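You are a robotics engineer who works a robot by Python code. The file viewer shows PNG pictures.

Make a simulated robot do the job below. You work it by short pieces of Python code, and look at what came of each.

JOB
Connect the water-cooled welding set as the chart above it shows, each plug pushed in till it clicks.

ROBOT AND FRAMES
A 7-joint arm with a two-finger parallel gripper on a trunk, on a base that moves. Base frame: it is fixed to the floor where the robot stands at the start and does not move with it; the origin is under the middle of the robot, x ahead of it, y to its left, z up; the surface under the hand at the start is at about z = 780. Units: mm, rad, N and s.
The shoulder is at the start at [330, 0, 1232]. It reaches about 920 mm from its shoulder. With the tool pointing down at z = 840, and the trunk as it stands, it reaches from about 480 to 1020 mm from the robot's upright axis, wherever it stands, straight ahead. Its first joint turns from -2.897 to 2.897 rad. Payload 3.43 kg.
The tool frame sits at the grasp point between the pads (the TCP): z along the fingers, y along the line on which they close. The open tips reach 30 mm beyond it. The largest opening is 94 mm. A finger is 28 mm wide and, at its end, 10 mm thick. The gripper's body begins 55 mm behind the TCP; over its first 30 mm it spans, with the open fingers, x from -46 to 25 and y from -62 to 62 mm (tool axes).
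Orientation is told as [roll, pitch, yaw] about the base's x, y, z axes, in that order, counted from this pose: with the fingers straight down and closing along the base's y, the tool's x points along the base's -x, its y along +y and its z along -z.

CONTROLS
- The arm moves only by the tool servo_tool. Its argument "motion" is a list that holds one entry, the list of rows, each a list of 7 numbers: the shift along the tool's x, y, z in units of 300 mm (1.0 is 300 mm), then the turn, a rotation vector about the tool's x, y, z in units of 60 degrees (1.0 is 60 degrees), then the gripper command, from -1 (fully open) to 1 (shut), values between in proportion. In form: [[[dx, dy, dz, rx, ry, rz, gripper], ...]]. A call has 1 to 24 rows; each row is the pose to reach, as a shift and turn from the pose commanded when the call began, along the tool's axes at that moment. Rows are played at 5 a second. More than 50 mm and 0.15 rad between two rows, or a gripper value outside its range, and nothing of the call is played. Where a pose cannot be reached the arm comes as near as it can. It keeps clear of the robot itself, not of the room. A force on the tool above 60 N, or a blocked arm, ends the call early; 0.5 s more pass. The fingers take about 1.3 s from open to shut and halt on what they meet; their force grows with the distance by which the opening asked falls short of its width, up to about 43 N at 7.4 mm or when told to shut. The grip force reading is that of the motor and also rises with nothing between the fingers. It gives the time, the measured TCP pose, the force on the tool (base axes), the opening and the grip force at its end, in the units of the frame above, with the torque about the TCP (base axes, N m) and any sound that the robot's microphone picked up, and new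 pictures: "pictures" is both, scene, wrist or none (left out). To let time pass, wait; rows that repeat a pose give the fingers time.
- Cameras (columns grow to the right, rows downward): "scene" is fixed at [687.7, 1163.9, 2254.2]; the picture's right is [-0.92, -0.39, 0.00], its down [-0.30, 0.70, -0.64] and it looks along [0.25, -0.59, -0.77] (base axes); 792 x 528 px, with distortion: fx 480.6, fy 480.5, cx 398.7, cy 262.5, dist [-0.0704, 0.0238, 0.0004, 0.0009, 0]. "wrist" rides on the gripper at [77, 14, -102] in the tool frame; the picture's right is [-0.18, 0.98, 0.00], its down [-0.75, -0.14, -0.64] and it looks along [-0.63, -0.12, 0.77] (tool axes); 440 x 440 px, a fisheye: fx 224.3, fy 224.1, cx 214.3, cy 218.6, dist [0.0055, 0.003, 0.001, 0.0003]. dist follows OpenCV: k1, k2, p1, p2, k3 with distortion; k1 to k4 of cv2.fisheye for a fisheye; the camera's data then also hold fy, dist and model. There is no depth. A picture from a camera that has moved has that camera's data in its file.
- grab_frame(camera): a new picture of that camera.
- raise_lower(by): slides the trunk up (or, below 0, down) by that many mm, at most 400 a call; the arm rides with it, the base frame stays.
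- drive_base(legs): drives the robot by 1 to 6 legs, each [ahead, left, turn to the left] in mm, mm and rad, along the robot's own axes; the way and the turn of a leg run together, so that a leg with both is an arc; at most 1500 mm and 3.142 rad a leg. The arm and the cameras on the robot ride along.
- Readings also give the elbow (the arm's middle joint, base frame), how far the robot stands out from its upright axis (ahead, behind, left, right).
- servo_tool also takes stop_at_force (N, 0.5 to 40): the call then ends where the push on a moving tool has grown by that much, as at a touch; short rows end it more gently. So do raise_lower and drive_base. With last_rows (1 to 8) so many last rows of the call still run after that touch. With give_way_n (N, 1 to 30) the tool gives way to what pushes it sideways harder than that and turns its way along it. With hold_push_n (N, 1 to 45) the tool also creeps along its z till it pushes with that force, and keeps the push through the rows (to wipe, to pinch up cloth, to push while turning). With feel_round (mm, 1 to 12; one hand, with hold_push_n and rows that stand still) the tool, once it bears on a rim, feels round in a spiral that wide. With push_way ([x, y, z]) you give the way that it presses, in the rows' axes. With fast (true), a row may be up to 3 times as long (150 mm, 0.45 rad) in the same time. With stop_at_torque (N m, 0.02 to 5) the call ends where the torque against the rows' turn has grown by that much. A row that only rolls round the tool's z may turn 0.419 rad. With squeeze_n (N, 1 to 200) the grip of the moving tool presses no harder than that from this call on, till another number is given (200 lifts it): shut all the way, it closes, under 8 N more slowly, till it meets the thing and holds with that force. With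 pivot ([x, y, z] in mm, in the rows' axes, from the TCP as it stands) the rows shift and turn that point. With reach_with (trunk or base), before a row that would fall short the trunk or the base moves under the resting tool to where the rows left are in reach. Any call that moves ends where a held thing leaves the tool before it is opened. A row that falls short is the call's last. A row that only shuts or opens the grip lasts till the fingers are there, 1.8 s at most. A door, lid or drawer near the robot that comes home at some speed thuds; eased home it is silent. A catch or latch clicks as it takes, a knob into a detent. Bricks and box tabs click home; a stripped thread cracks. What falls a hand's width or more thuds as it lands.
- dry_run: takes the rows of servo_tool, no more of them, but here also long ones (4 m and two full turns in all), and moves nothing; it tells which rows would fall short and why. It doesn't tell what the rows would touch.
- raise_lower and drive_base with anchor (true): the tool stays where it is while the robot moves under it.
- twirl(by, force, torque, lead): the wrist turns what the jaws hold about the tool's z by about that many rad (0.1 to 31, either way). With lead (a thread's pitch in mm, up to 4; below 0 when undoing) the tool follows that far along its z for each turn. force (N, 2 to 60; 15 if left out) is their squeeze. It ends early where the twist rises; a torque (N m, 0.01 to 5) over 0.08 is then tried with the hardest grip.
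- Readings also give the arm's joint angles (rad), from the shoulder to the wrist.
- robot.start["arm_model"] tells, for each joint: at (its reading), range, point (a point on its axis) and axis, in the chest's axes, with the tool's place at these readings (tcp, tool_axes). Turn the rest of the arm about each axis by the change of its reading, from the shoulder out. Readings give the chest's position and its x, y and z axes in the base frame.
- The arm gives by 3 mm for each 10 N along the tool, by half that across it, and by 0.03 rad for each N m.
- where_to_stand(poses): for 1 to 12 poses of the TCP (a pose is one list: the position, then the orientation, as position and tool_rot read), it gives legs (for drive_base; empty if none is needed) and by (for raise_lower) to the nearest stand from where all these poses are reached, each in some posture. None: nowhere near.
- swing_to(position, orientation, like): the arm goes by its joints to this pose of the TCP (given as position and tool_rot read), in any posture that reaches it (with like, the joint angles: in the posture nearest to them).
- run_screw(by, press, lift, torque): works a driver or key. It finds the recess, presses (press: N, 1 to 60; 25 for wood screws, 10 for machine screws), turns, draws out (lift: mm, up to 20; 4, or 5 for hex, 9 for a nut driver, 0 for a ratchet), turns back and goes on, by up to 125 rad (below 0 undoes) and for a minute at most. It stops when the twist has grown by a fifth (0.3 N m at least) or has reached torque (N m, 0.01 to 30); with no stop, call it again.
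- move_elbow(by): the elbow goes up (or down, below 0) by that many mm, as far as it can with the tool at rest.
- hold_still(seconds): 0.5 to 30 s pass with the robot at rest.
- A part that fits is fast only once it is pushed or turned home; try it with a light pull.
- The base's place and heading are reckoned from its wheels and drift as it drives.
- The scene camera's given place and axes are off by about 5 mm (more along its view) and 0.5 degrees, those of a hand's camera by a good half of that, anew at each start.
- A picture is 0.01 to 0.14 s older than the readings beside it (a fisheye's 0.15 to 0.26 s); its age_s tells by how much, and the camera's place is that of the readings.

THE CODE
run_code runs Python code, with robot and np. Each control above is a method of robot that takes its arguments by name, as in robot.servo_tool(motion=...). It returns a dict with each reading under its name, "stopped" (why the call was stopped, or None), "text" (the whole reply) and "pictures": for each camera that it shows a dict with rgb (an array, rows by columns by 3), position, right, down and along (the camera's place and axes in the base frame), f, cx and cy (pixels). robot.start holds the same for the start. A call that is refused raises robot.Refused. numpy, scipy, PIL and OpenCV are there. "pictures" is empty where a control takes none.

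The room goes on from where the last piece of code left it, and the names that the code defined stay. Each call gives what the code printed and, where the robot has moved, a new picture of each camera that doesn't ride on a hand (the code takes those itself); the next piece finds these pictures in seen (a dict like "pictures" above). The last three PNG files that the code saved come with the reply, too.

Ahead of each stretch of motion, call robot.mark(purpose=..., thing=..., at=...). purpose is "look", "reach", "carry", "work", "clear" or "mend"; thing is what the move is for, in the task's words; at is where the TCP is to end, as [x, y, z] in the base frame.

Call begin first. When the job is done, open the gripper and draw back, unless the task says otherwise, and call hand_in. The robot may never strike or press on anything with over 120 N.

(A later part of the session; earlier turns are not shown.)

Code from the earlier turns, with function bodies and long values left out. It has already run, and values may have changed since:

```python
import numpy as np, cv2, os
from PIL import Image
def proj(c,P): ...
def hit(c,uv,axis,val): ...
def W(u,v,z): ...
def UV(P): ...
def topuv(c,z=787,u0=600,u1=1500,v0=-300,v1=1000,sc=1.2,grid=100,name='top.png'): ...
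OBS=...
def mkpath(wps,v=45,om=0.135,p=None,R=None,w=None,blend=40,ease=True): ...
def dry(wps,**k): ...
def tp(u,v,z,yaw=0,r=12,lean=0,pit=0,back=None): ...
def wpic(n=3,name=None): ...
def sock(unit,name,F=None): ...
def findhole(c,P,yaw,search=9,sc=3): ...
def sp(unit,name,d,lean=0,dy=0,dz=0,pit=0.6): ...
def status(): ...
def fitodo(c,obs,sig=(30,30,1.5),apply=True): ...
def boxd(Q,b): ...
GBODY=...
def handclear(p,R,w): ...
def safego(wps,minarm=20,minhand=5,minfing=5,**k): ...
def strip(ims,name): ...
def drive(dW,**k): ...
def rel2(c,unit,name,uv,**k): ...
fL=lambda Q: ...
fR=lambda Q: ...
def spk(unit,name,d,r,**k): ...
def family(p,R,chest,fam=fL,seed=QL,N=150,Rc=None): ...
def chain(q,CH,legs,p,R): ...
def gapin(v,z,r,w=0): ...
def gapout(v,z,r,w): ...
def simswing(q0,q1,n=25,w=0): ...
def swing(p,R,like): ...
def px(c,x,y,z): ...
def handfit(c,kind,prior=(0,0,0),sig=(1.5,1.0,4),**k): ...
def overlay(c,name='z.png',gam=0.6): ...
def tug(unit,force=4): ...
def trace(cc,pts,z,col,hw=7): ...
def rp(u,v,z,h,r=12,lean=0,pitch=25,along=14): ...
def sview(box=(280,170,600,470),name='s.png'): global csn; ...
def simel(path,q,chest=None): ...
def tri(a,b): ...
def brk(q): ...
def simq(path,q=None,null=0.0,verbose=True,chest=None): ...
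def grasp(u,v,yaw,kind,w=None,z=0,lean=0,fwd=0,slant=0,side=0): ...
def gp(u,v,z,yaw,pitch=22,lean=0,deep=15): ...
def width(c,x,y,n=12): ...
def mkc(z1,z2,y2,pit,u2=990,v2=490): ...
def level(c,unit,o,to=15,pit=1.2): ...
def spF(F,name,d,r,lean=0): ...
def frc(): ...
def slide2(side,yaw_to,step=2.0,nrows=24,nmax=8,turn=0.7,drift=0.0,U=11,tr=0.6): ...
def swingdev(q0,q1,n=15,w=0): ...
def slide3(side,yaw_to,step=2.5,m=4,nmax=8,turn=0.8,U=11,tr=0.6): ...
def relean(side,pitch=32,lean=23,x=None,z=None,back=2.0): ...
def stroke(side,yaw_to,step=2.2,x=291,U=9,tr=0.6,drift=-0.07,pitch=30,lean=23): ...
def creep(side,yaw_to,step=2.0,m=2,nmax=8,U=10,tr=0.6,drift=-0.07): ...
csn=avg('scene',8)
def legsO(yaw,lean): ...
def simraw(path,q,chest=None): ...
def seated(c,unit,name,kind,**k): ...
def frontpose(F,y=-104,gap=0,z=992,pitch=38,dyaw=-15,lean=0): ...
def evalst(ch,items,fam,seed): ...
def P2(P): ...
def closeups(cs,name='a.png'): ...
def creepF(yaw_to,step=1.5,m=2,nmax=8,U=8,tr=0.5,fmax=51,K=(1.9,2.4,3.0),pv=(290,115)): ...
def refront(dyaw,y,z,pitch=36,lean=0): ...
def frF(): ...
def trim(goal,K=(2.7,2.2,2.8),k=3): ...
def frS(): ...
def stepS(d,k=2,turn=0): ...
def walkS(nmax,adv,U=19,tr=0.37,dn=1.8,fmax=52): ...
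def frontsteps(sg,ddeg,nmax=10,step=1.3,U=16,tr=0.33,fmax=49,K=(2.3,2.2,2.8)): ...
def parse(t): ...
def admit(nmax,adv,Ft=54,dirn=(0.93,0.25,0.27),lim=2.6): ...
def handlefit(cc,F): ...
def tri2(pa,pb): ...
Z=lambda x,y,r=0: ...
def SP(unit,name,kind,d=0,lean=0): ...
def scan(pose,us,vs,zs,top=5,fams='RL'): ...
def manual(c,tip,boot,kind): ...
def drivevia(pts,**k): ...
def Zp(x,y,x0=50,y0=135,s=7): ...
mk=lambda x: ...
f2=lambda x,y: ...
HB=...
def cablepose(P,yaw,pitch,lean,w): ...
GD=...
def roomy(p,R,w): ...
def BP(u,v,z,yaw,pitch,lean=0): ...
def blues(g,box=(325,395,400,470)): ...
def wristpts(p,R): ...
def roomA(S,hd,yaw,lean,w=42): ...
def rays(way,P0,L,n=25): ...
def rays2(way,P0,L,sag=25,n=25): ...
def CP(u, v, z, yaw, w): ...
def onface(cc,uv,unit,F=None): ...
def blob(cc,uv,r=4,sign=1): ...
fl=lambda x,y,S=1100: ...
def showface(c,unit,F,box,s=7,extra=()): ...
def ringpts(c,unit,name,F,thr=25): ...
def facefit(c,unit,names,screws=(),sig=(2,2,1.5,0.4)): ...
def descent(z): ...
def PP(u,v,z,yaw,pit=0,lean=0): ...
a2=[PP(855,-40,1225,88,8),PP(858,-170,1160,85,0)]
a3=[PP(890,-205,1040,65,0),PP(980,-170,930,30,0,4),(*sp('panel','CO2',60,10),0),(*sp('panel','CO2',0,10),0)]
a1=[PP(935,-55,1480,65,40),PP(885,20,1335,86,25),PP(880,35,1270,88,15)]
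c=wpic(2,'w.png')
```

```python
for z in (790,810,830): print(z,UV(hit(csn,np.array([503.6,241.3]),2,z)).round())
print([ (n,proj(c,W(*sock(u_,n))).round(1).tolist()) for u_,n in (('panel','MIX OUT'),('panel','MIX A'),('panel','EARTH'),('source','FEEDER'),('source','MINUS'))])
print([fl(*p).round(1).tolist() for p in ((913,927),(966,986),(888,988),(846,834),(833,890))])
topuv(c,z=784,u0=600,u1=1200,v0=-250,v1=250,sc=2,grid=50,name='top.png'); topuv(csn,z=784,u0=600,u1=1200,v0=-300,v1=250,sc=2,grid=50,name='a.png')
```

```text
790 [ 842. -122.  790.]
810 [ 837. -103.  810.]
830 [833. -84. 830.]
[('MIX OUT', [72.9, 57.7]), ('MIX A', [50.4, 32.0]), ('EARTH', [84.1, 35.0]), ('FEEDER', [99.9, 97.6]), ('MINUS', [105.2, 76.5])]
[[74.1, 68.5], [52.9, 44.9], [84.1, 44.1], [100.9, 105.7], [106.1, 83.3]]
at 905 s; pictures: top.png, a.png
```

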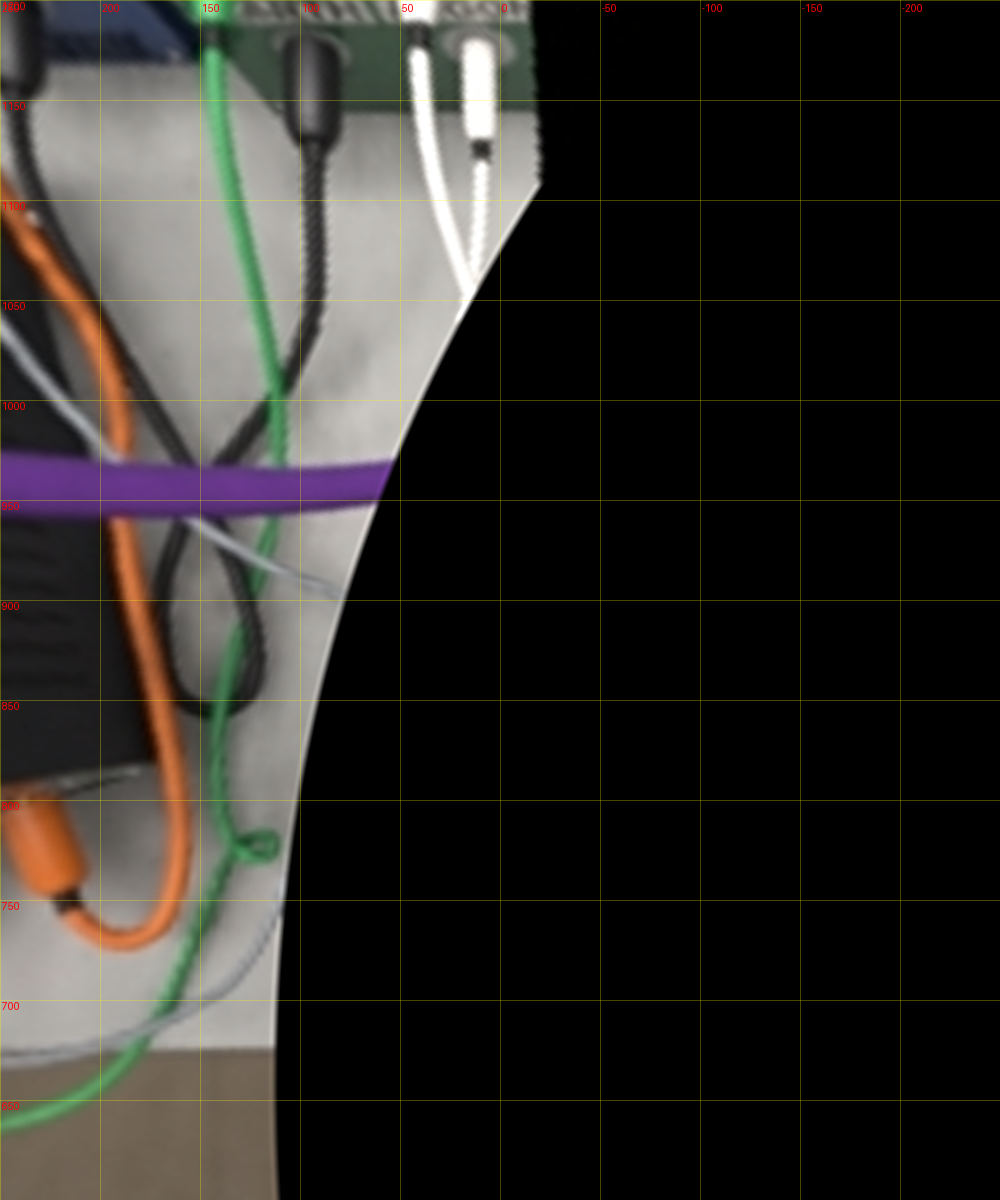

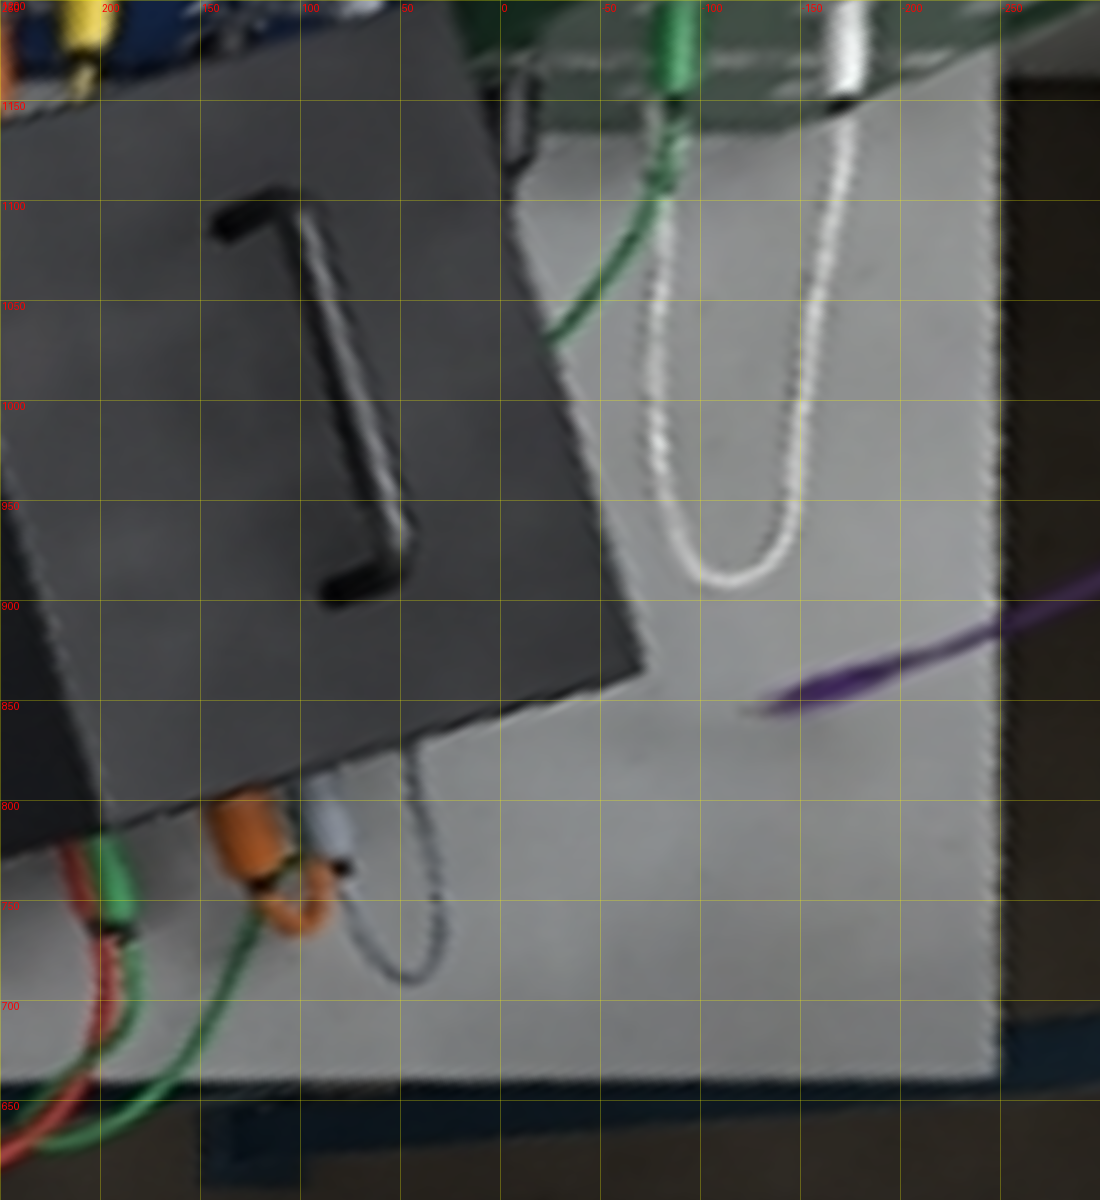

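```python
obs=[(u_,n,fl(*p)) for (u_,n),p in zip((('panel','MIX OUT'),('panel','MIX A'),('panel','EARTH'),('source','FEEDER'),('source','MINUS')),((913,927),(966,986),(888,988),(846,834),(833,890)))]
x=fitodo(c,obs,sig=(30,30,1.0)); status()
a2=[PP(868,45,1250,88,12),PP(868,25,1218,88,8),PP(868,-60,1185,87,3),PP(872,-165,1125,82,0)]
r=safego(a2,v=16,om=0.09,blend=20)
sview((400,100,600,330),'s.png'); c=wpic(2,'w.png'); topuv(csn,z=787,u0=600,u1=1200,v0=-300,v1=250,sc=2,grid=50,name='a.png')
```

```text
odo fix du,dv,deg,dz [-16.61 -22.41  -0.53  -0.04] sd [2.81 3.23 0.46] chi 19.4 ['MIX OUT', 'MIX A', 'EARTH', 'FEEDER', 'MINUS']
t903.4 S [ 865.6   14.  1270. ] F [-0.   0.3 -0.7] M [ 0.05 -0.03 -0.01] w 12.0 42.6 q [ 0.65  1.76 -1.55  2.13  1.67 -0.84  0.12] elb [ 769. -481. 1471.] sh [ 436. -334. 1398.] clr (421, 'wristax', 'panel') |  ['stops so far: 9, the hardest at 82 N']
19 rows; end q [ 0.93  1.73 -1.85  2.26  1.5  -0.87  0.03] elb [ 721. -570. 1447.] arm (357, 'panel', 'wristax', 18) hand (247, 'panel', 'body', 17) fing (239, 'feeder', 5) margin (0.3, 'j4', 18) err 0.0
t909.2 S [ 870.7 -165.  1123.7] F [ 0.4  0.1 -0.7] M [ 0.02 -0.05 -0.01] w 12.0 43.3 q [ 0.92  1.73 -1.86  2.26  1.49 -0.87  0.04] elb [ 722. -570. 1448.] sh [ 435. -332. 1400.] clr (359, 'wristax', 'panel') |  ['stops so far: 9, the hardest at 82 N']
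at 911 s; pictures: scene, s.png, w.png, a.png
```

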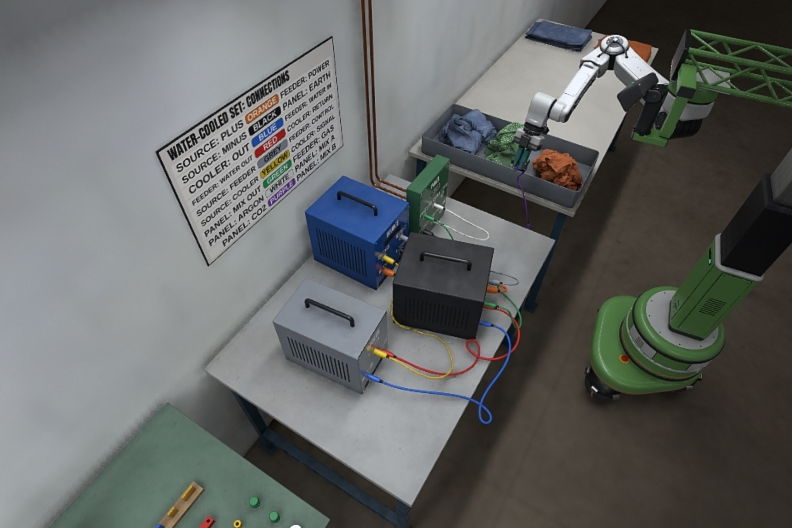

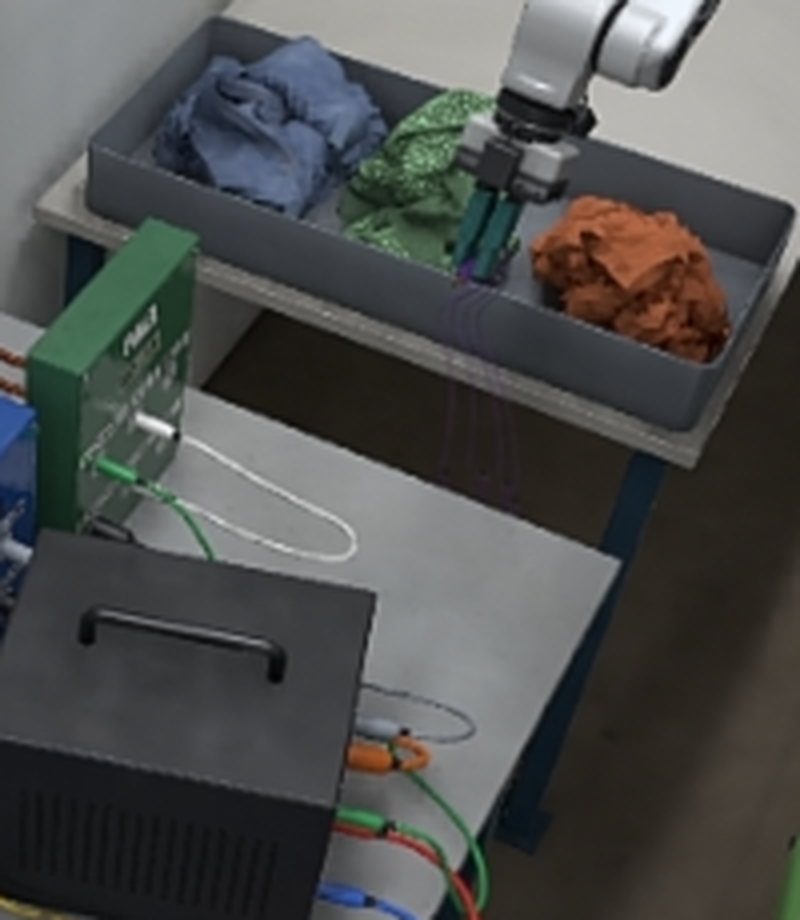

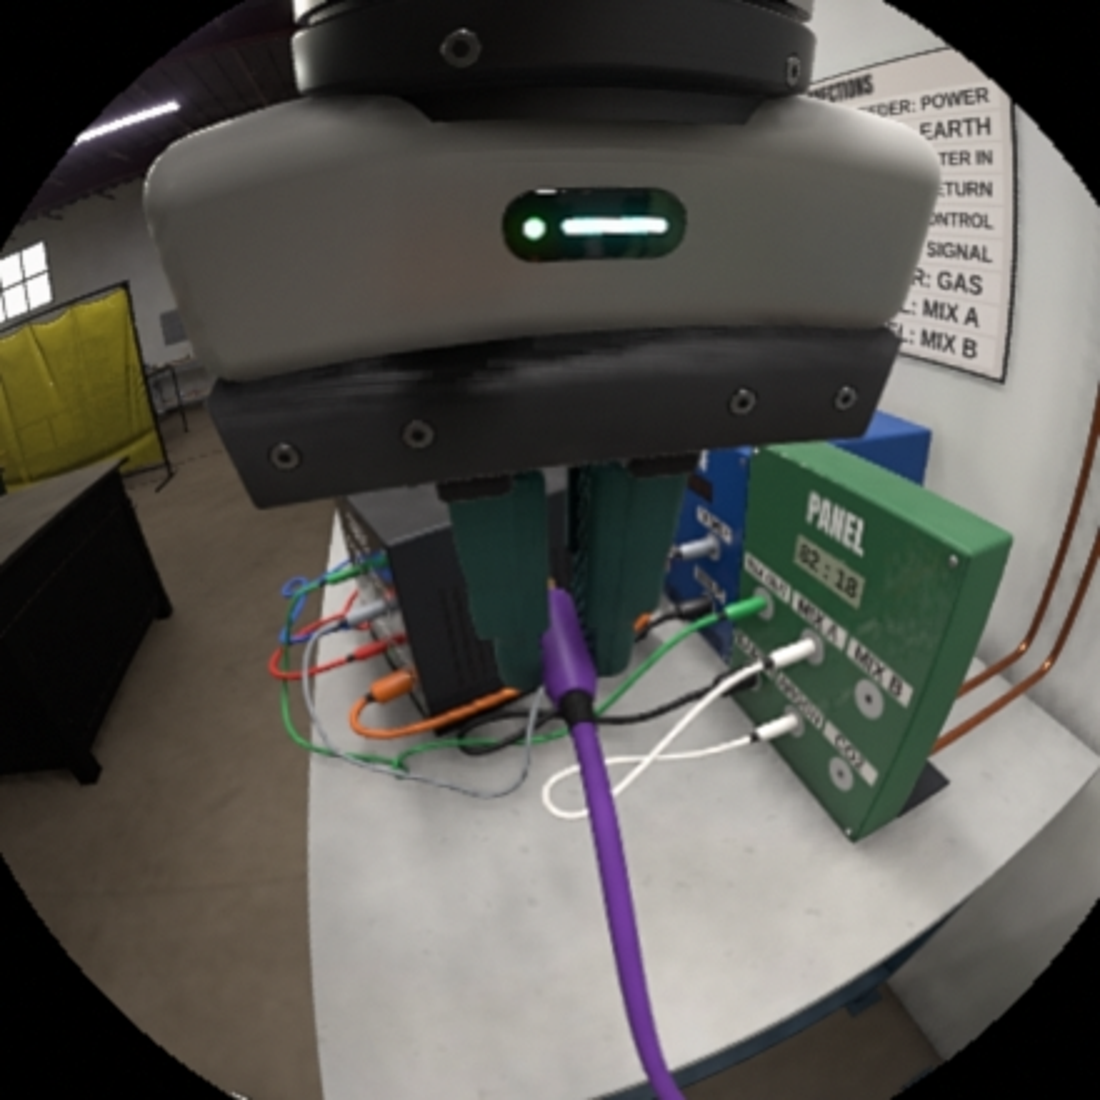

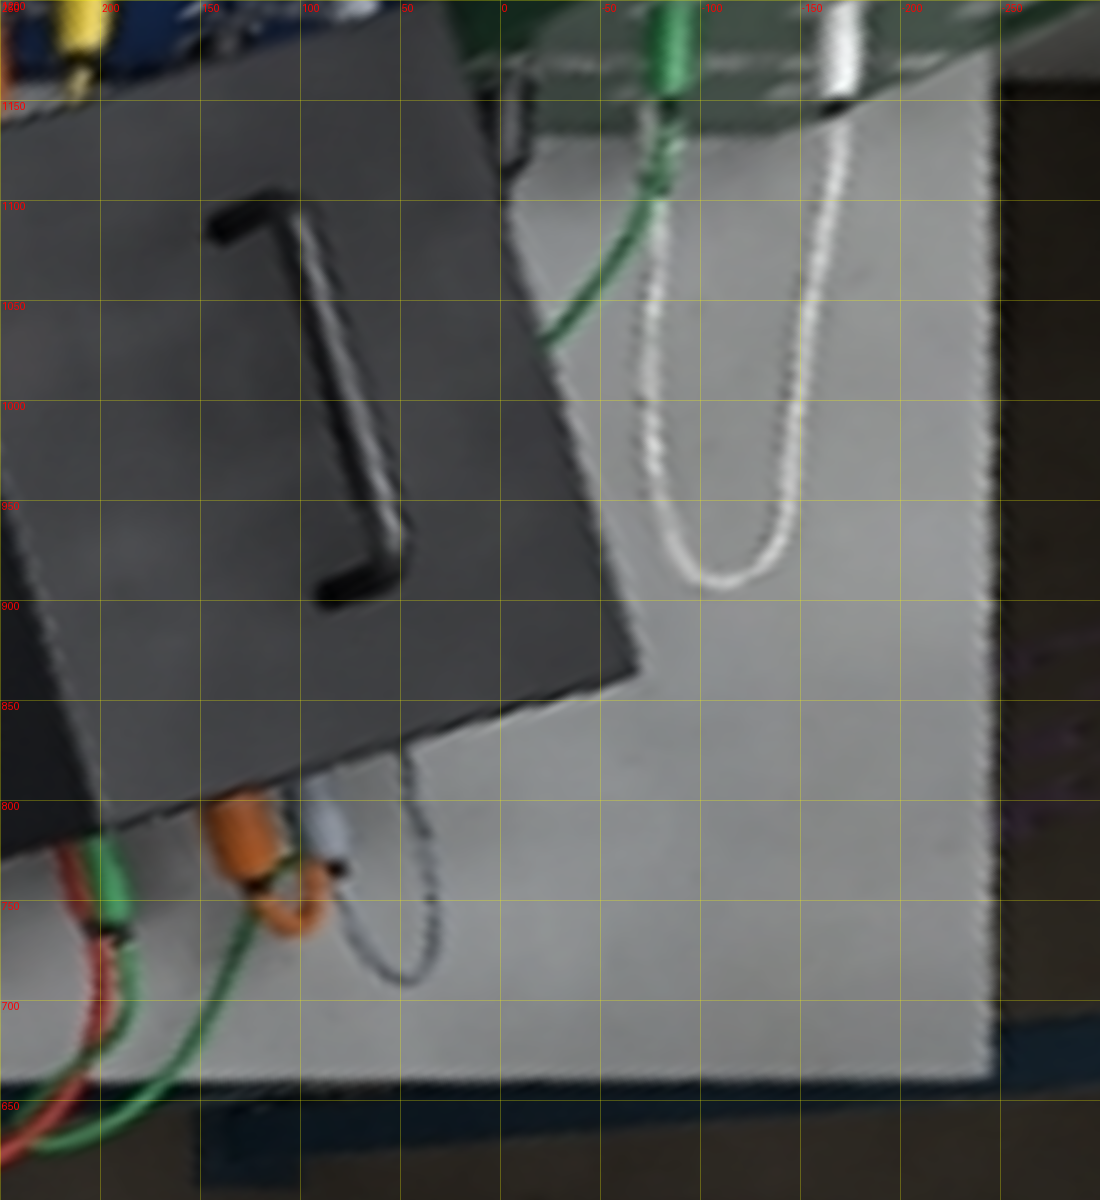

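```python
robot.mark(purpose='mend',thing='purple lead: bring its free plug back over the bench',at=[float(x) for x in tp(985,-115,1275,-12,7,0,10)[0]])
b1=[PP(878,-165,1290,76,8),PP(930,-125,1300,35,12),PP(985,-115,1275,-12,10)]
b2=[PP(1000,-118,1215,-12,6),PP(1050,-128,1100,-11,2,4),PP(1082,-130,950,-8,0,8),(*sp('panel','CO2',36,10,dy=-12,dz=25),0),(*sp('panel','CO2',20,10),0)]
simq(mkpath(b1+b2,v=20))
r=safego(b1,v=18,om=0.07,blend=30)
ims=[]
for i in range(3):
    g=robot.grab_frame(camera='scene')['pictures']['scene']['rgb']; ims.append(Image.fromarray(g).crop((420,100,570,300)).resize((600,800),Image.LANCZOS))
strip(ims,'a.png')
```

```text
44 rows; end q [ 0.19  1.14 -2.04  0.89  1.14 -0.63  1.25] elb [ 766. -316. 1231.] arm (77, 'panel', 'wristax', 43) hand (22, 'pMIX A', 'body', 43) fing (24, 'panel', 43) margin (0.14, 'j2', 12) err 0.0
32 rows; end q [ 0.49  1.87 -1.68  2.05  1.26 -1.53  1.94] elb [ 781. -422. 1506.] arm (365, 'panel', 'wristax', 0) hand (252, 'panel', 'body', 0) fing (251, 'panel', 0) margin (0.15, 'j2', 16) err 0.0
t918.4 S [ 912.1 -135.6 1295.6] F [-0.3  0.2 -0.9] M [ 0.01 -0.03  0.02] w 12.0 42.7 q [ 0.97  1.87 -1.51  2.35  1.42 -0.97  0.8 ] elb [ 702. -568. 1511.] sh [ 435. -333. 1397.] clr (486, 'wristax', 'panel') |  ['stops so far: 9, the hardest at 82 N']
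t922.3 S [ 984.5 -115.  1274.5] F [ 0.2  0.2 -0.7] M [-0.05 -0.06  0.  ] w 12.0 42.9 q [ 0.49  1.88 -1.68  2.05  1.27 -1.52  1.94] elb [ 782. -420. 1506.] sh [ 435. -334. 1397.] clr (433, 'fore', 'feeder') |  ['stops so far: 9, the hardest at 82 N']
at 923 s; pictures: scene, a.png
```

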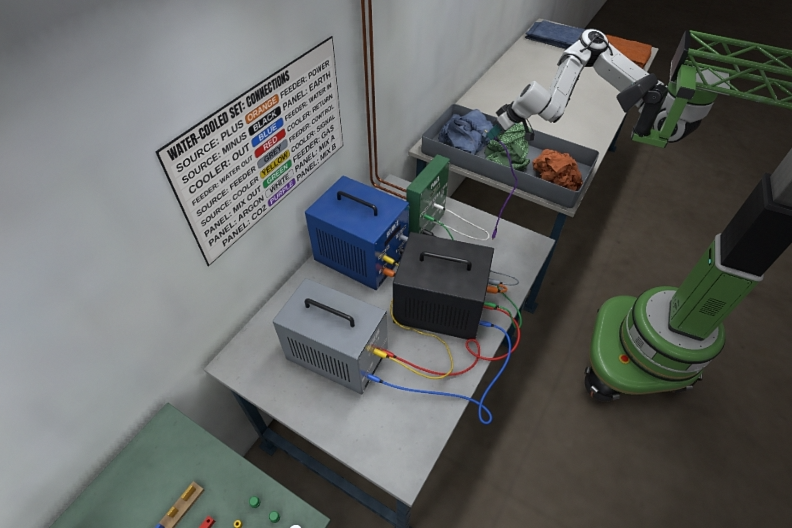

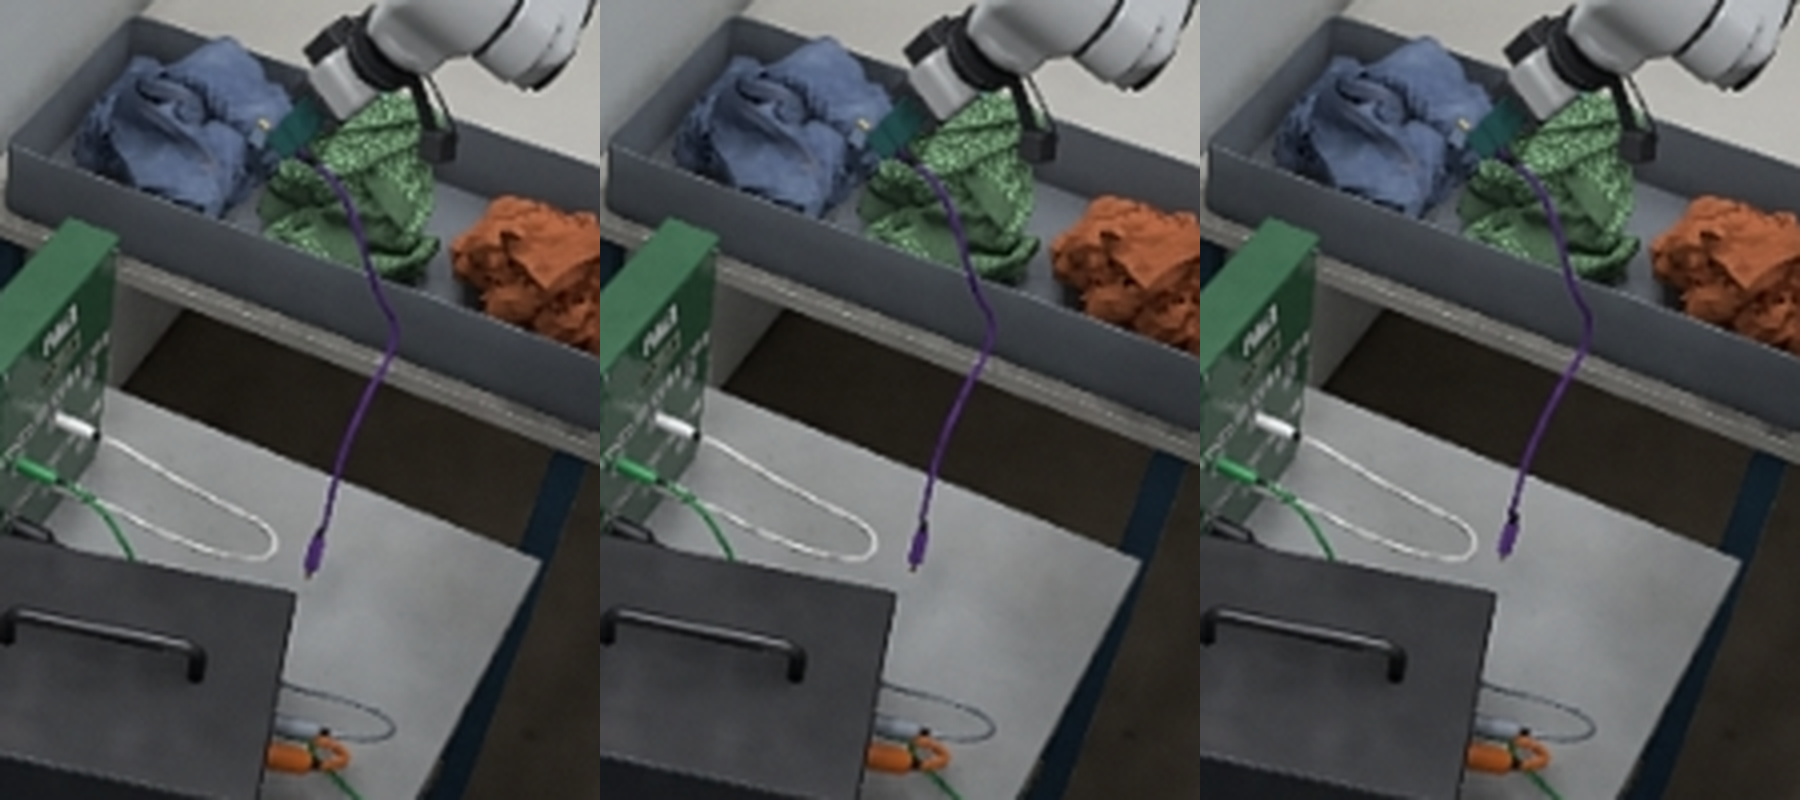

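```python
robot.mark(purpose='carry',thing='purple plug to PANEL: CO2',at=[float(x) for x in sp('panel','CO2',20,10)[0]])
b2=[PP(980,-150,1245,-6,8),PP(990,-158,1205,-4,5),PP(1012,-155,1130,-3,2,2)]
r=safego(b2,v=14,om=0.07,blend=20)
sview((420,130,580,310),'s.png'); topuv(csn,z=787,u0=600,u1=1200,v0=-300,v1=250,sc=1.6,grid=50,name='a.png')
```

```text
13 rows; end q [ 0.61  1.65 -1.86  1.99  1.08 -1.26  1.7 ] elb [ 781. -472. 1416.] arm (312, 'panel', 'wristax', 12) hand (186, 'panel', 'body', 12) fing (137, 'panel', 12) margin (0.29, 'j2', 0) err 0.0
t927.2 S [1010.8 -156.1 1129.8] F [ 0.6 -0.2 -0.3] M [0.04 0.01 0.02] w 12.0 43.2 q [ 0.62  1.64 -1.86  2.    1.06 -1.27  1.7 ] elb [ 782. -474. 1413.] sh [ 435. -333. 1398.] clr (313, 'wristax', 'panel') |  ['stops so far: 9, the hardest at 82 N']
at 927 s; pictures: scene, s.png, a.png
```

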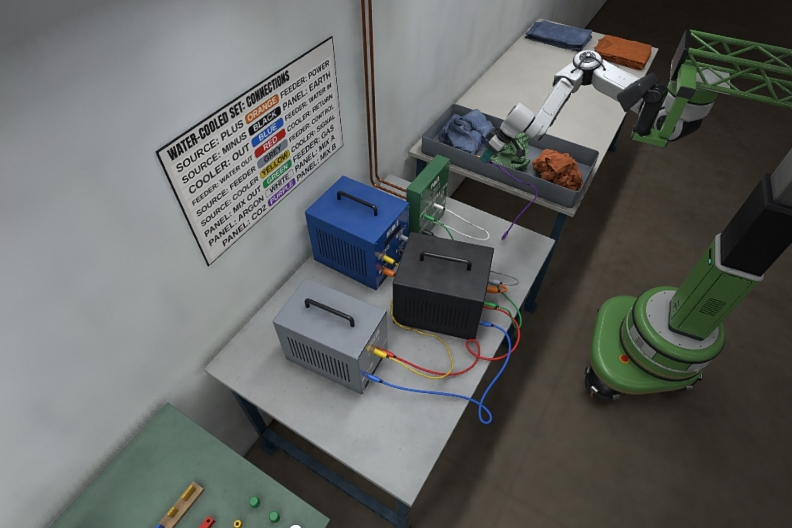

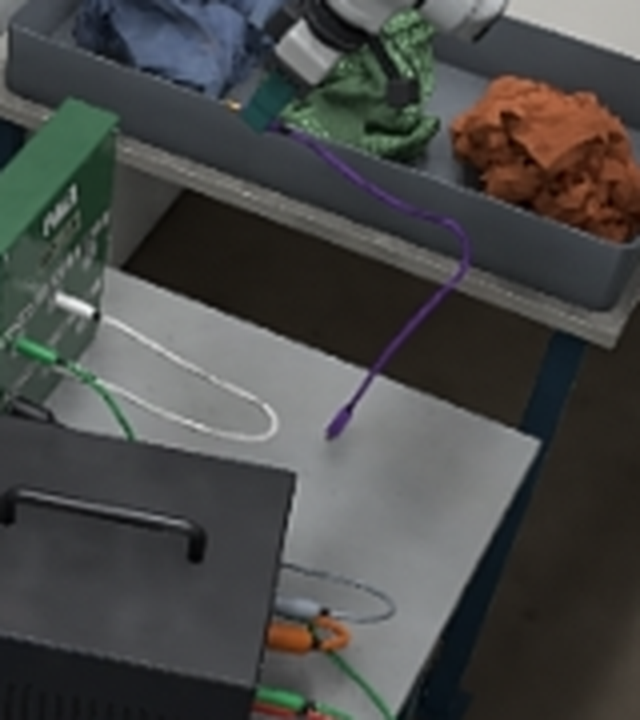

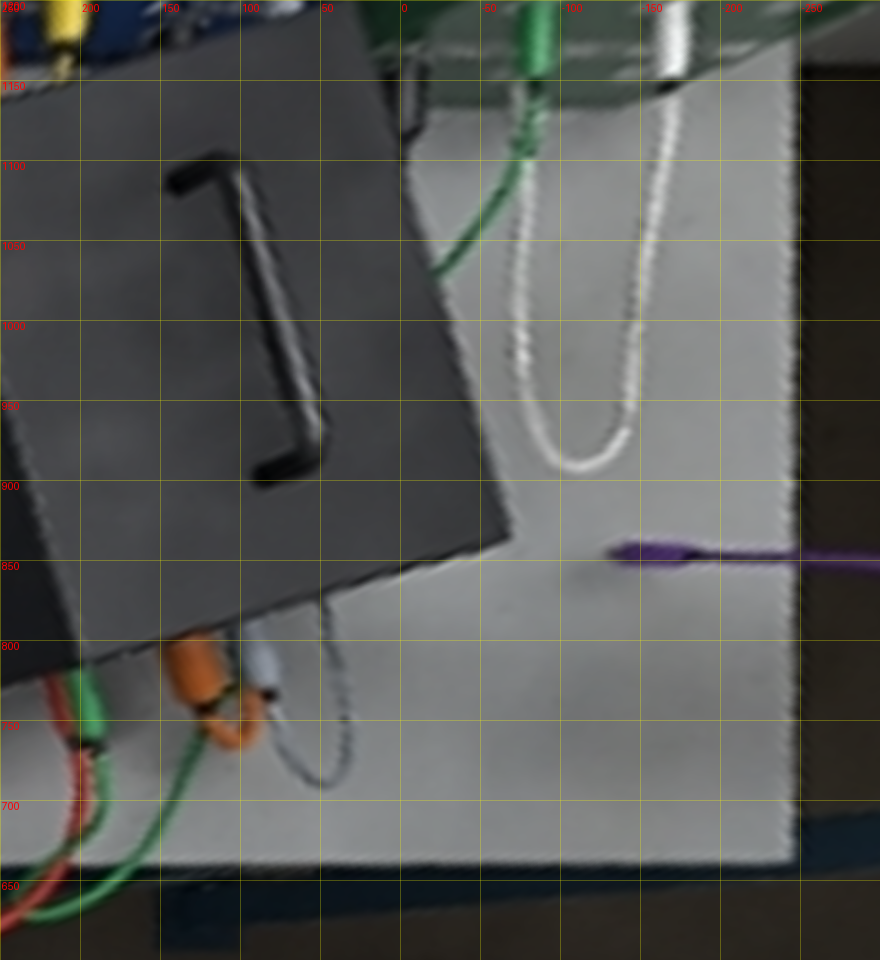

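```python
E=np.array([959,-153,1128.]); Pn=np.array([853,-133,783.])
for z in (940,960,980,1000,1020,1040,1060):
    K=UV(hit(csn,np.array([535.7,191.]),2,z)); print(K.round(),round(np.linalg.norm(K-E)),round(np.linalg.norm(K-Pn)))
c=wpic(2,'w.png')
```

```text
[ 807. -311.  940.] 289 241
[ 802. -287.  960.] 266 240
[ 798. -263.  980.] 245 242
[ 793. -239. 1000.] 226 249
[ 789. -216. 1020.] 211 259
[ 784. -192. 1040.] 199 272
[ 780. -168. 1060.] 192 289
at 927 s; pictures: w.png
```

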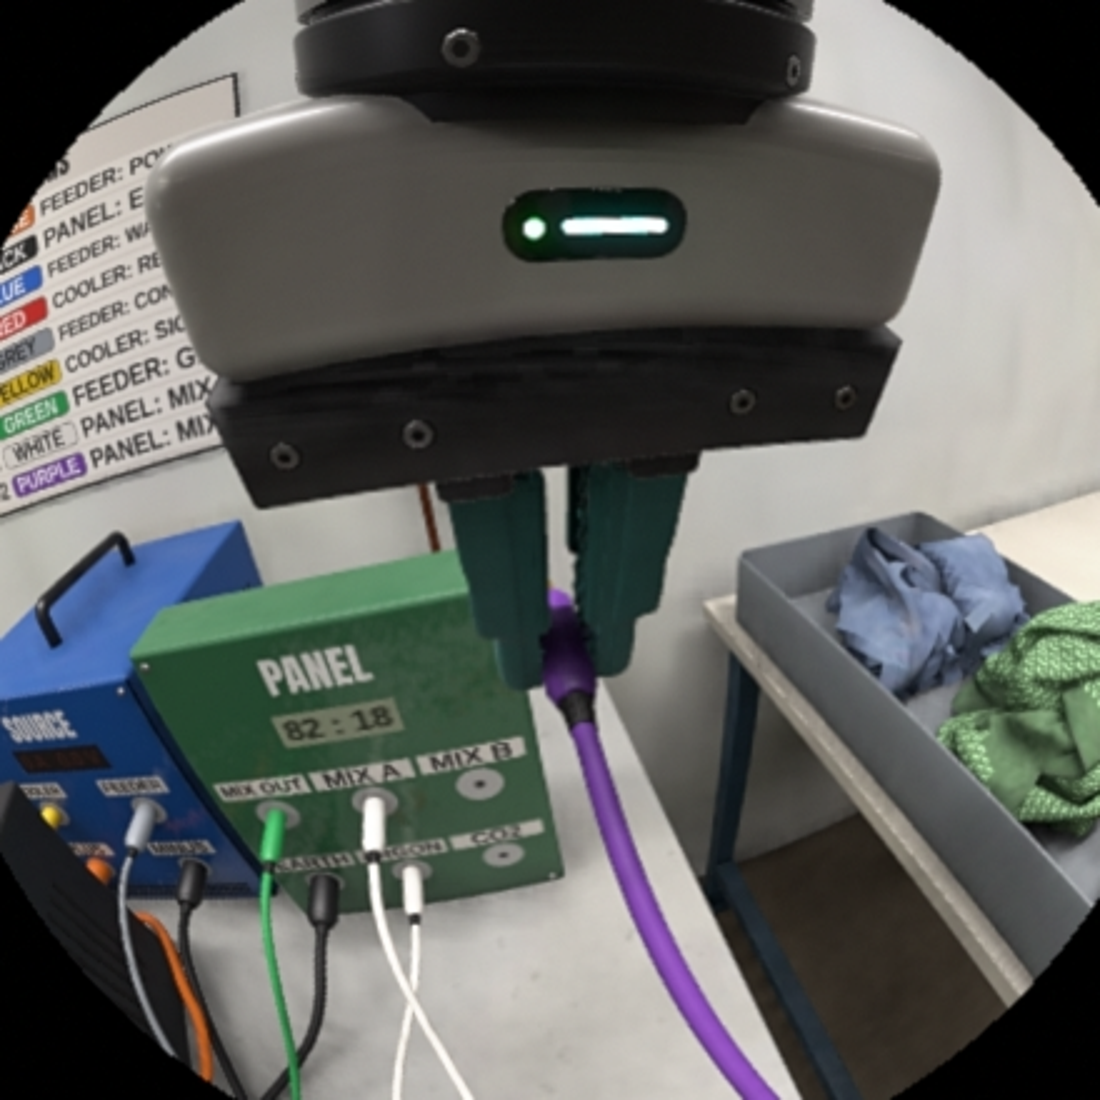

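```python
hs=[('panel',n,findhole(c,W(*sock('panel',n)),0.1,14)[0]) for n in ('CO2','MIX B')]
scr=[((110,-49.5),),]
x=fitodo(c,hs+[('panel','MIX OUT',fl(276,817)),('source','FEEDER',fl(149,815))],sig=(8,8,0.5))
V=sp('panel','CO2',40,10,dy=-32,dz=35)
b3=[PP(1058,-182,1085,0,1,4),PP(1080,-178,975,2,0,8),(V[0],V[1],0)]
r=safego(b3+b3[-1:],v=16,om=0.07,blend=25,minhand=10)
sview((420,130,580,310),'s.png'); topuv(csn,z=787,u0=600,u1=1200,v0=-300,v1=250,sc=1.6,grid=50,name='a.png'); c=wpic(3,'w.png')
```

```text
odo fix du,dv,deg,dz [ 2.13  1.74 -0.69  0.55] sd [2.11 3.07 0.37] chi 17.1 ['CO2', 'MIX B', 'MIX OUT', 'FEEDER']
20 rows; end q [ 0.42  1.19 -2.02  1.24  0.94 -0.75  1.37] elb [ 768. -391. 1245.] arm (100, 'panel', 'wristax', 19) hand (45, 'panel', 'body', 19) fing (44, 'panel', 19) margin (0.53, 'j2', 0) err 0.0
t931.9 S [1088.8 -136.9  873.6] F [ 0.   0.  -0.5] M [-0.01 -0.02 -0.01] w 12.0 43.4 q [ 0.41  1.19 -2.03  1.24  0.94 -0.75  1.38] elb [ 765. -393. 1245.] sh [ 435. -327. 1398.] clr (102, 'wristax', 'panel') |  ['stops so far: 9, the hardest at 82 N']
at 932 s; pictures: scene, s.png, a.png, w.png
```

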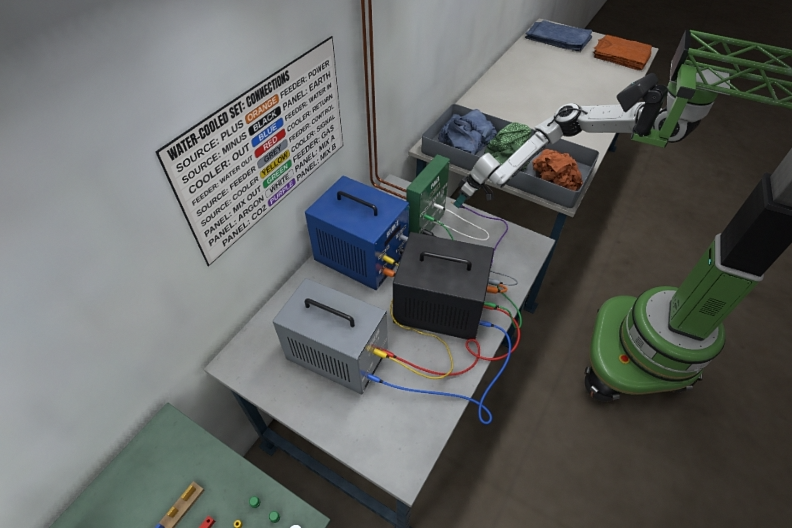

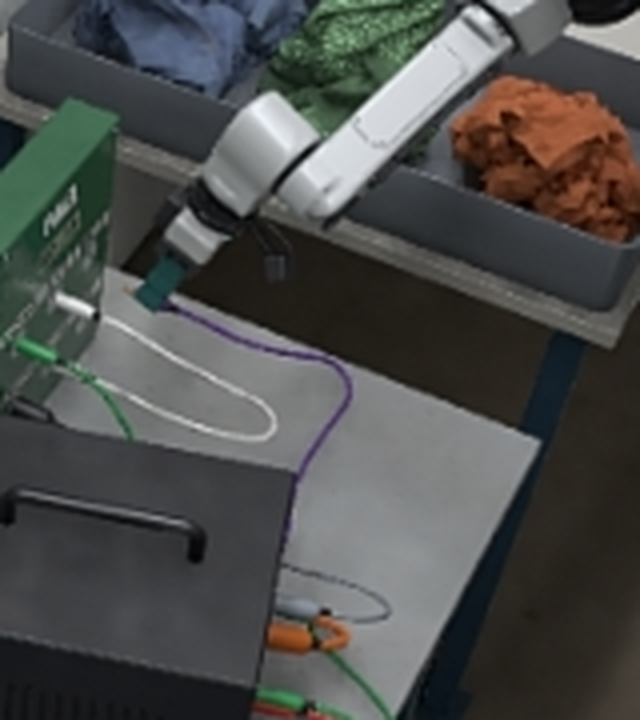

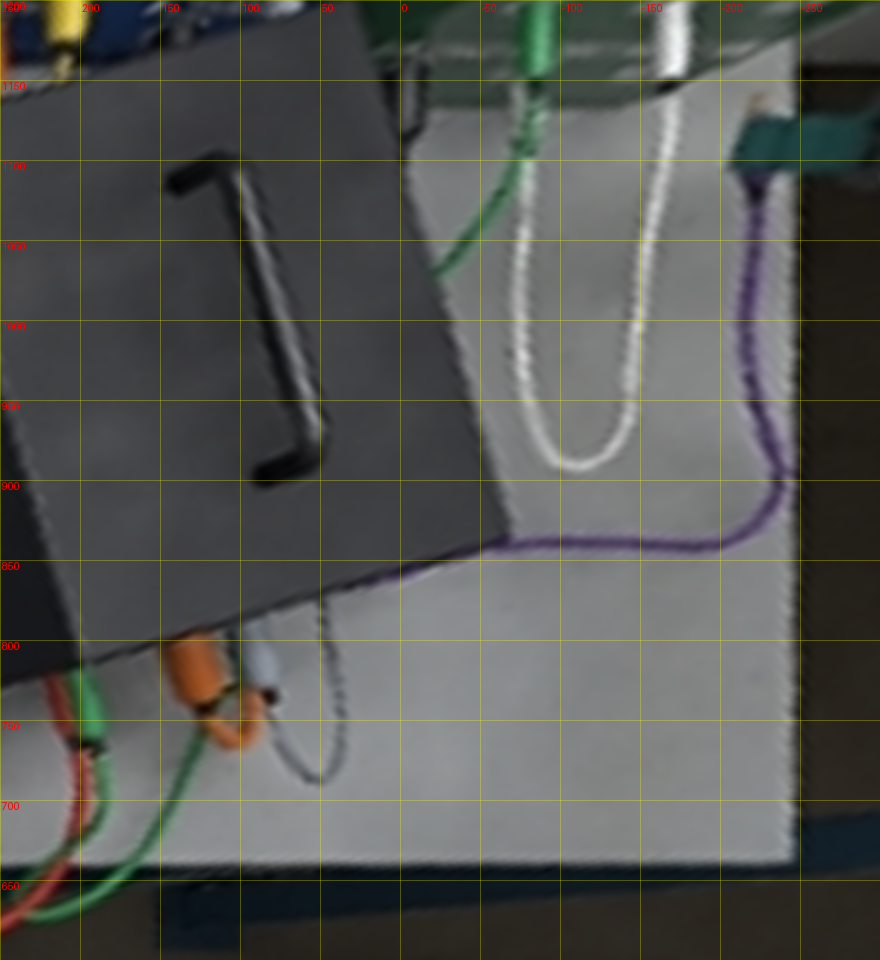

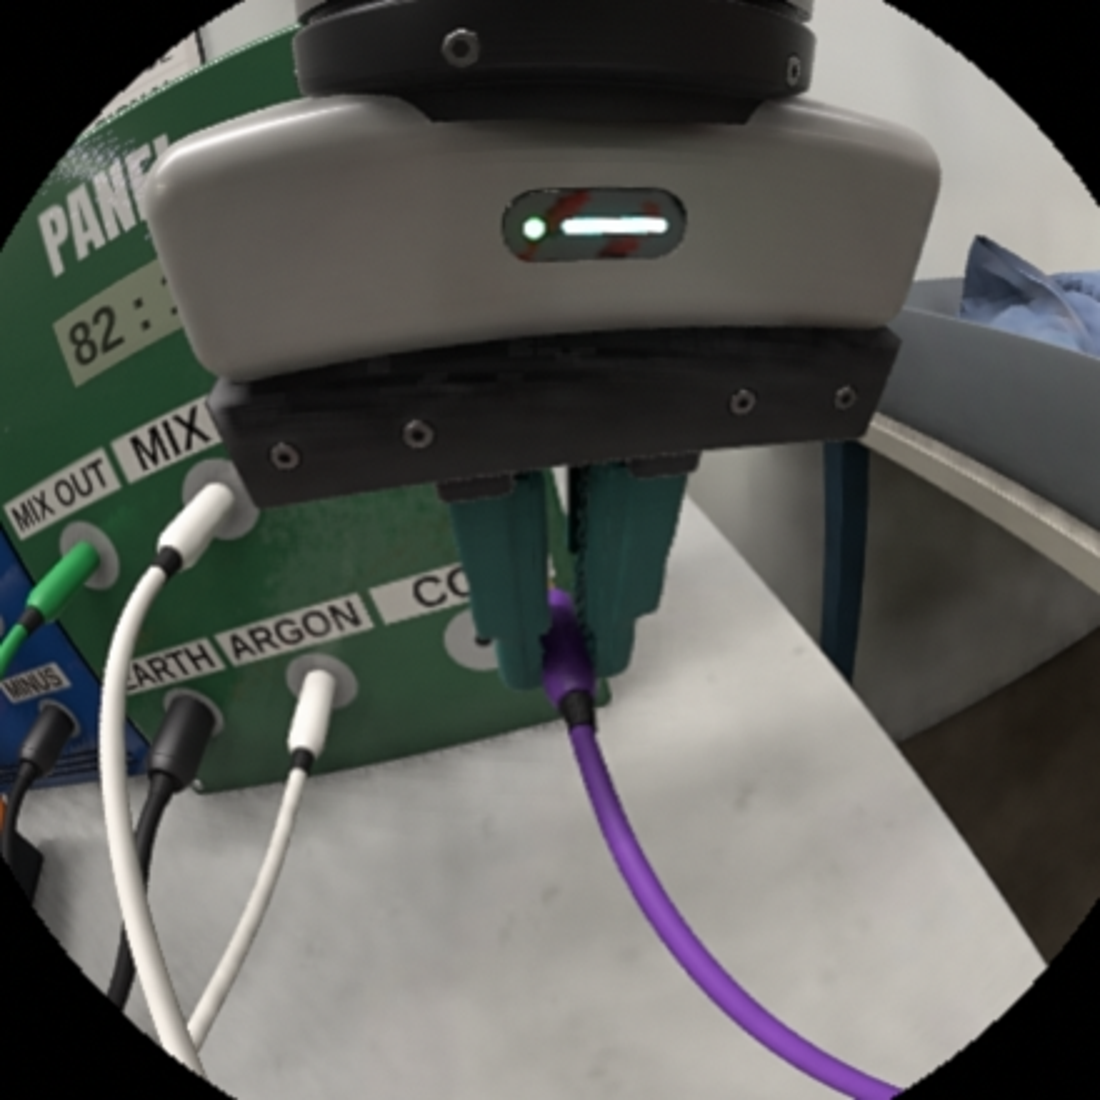

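```python
F=facefit(c,'panel',('CO2','ARGON','MIX OUT','MIX A','EARTH'),sig=(4,4,1.5,0.5))
showface(c,'panel',F,(215,120,420,270),7,[(110,-49.5),(-110,-49.5)]).save('b.png')
hx2,im=handfit(c,'gas',prior=(0.4,0.8,1.5),sig=(1.,0.5,2)); im.save('h.png')
```

```text
face [1130.4  -31.7  838.7   -0.6] {'CO2': 2, 'ARGON': 43, 'MIX OUT': 0, 'MIX A': 11, 'EARTH': 12} chi 126.5
in hand: along,up,tilt,left,yaw [0.3 0.5 3.5 0.1 0.5] rms 0.5
at 932 s; pictures: b.png, a.png, h.png
```

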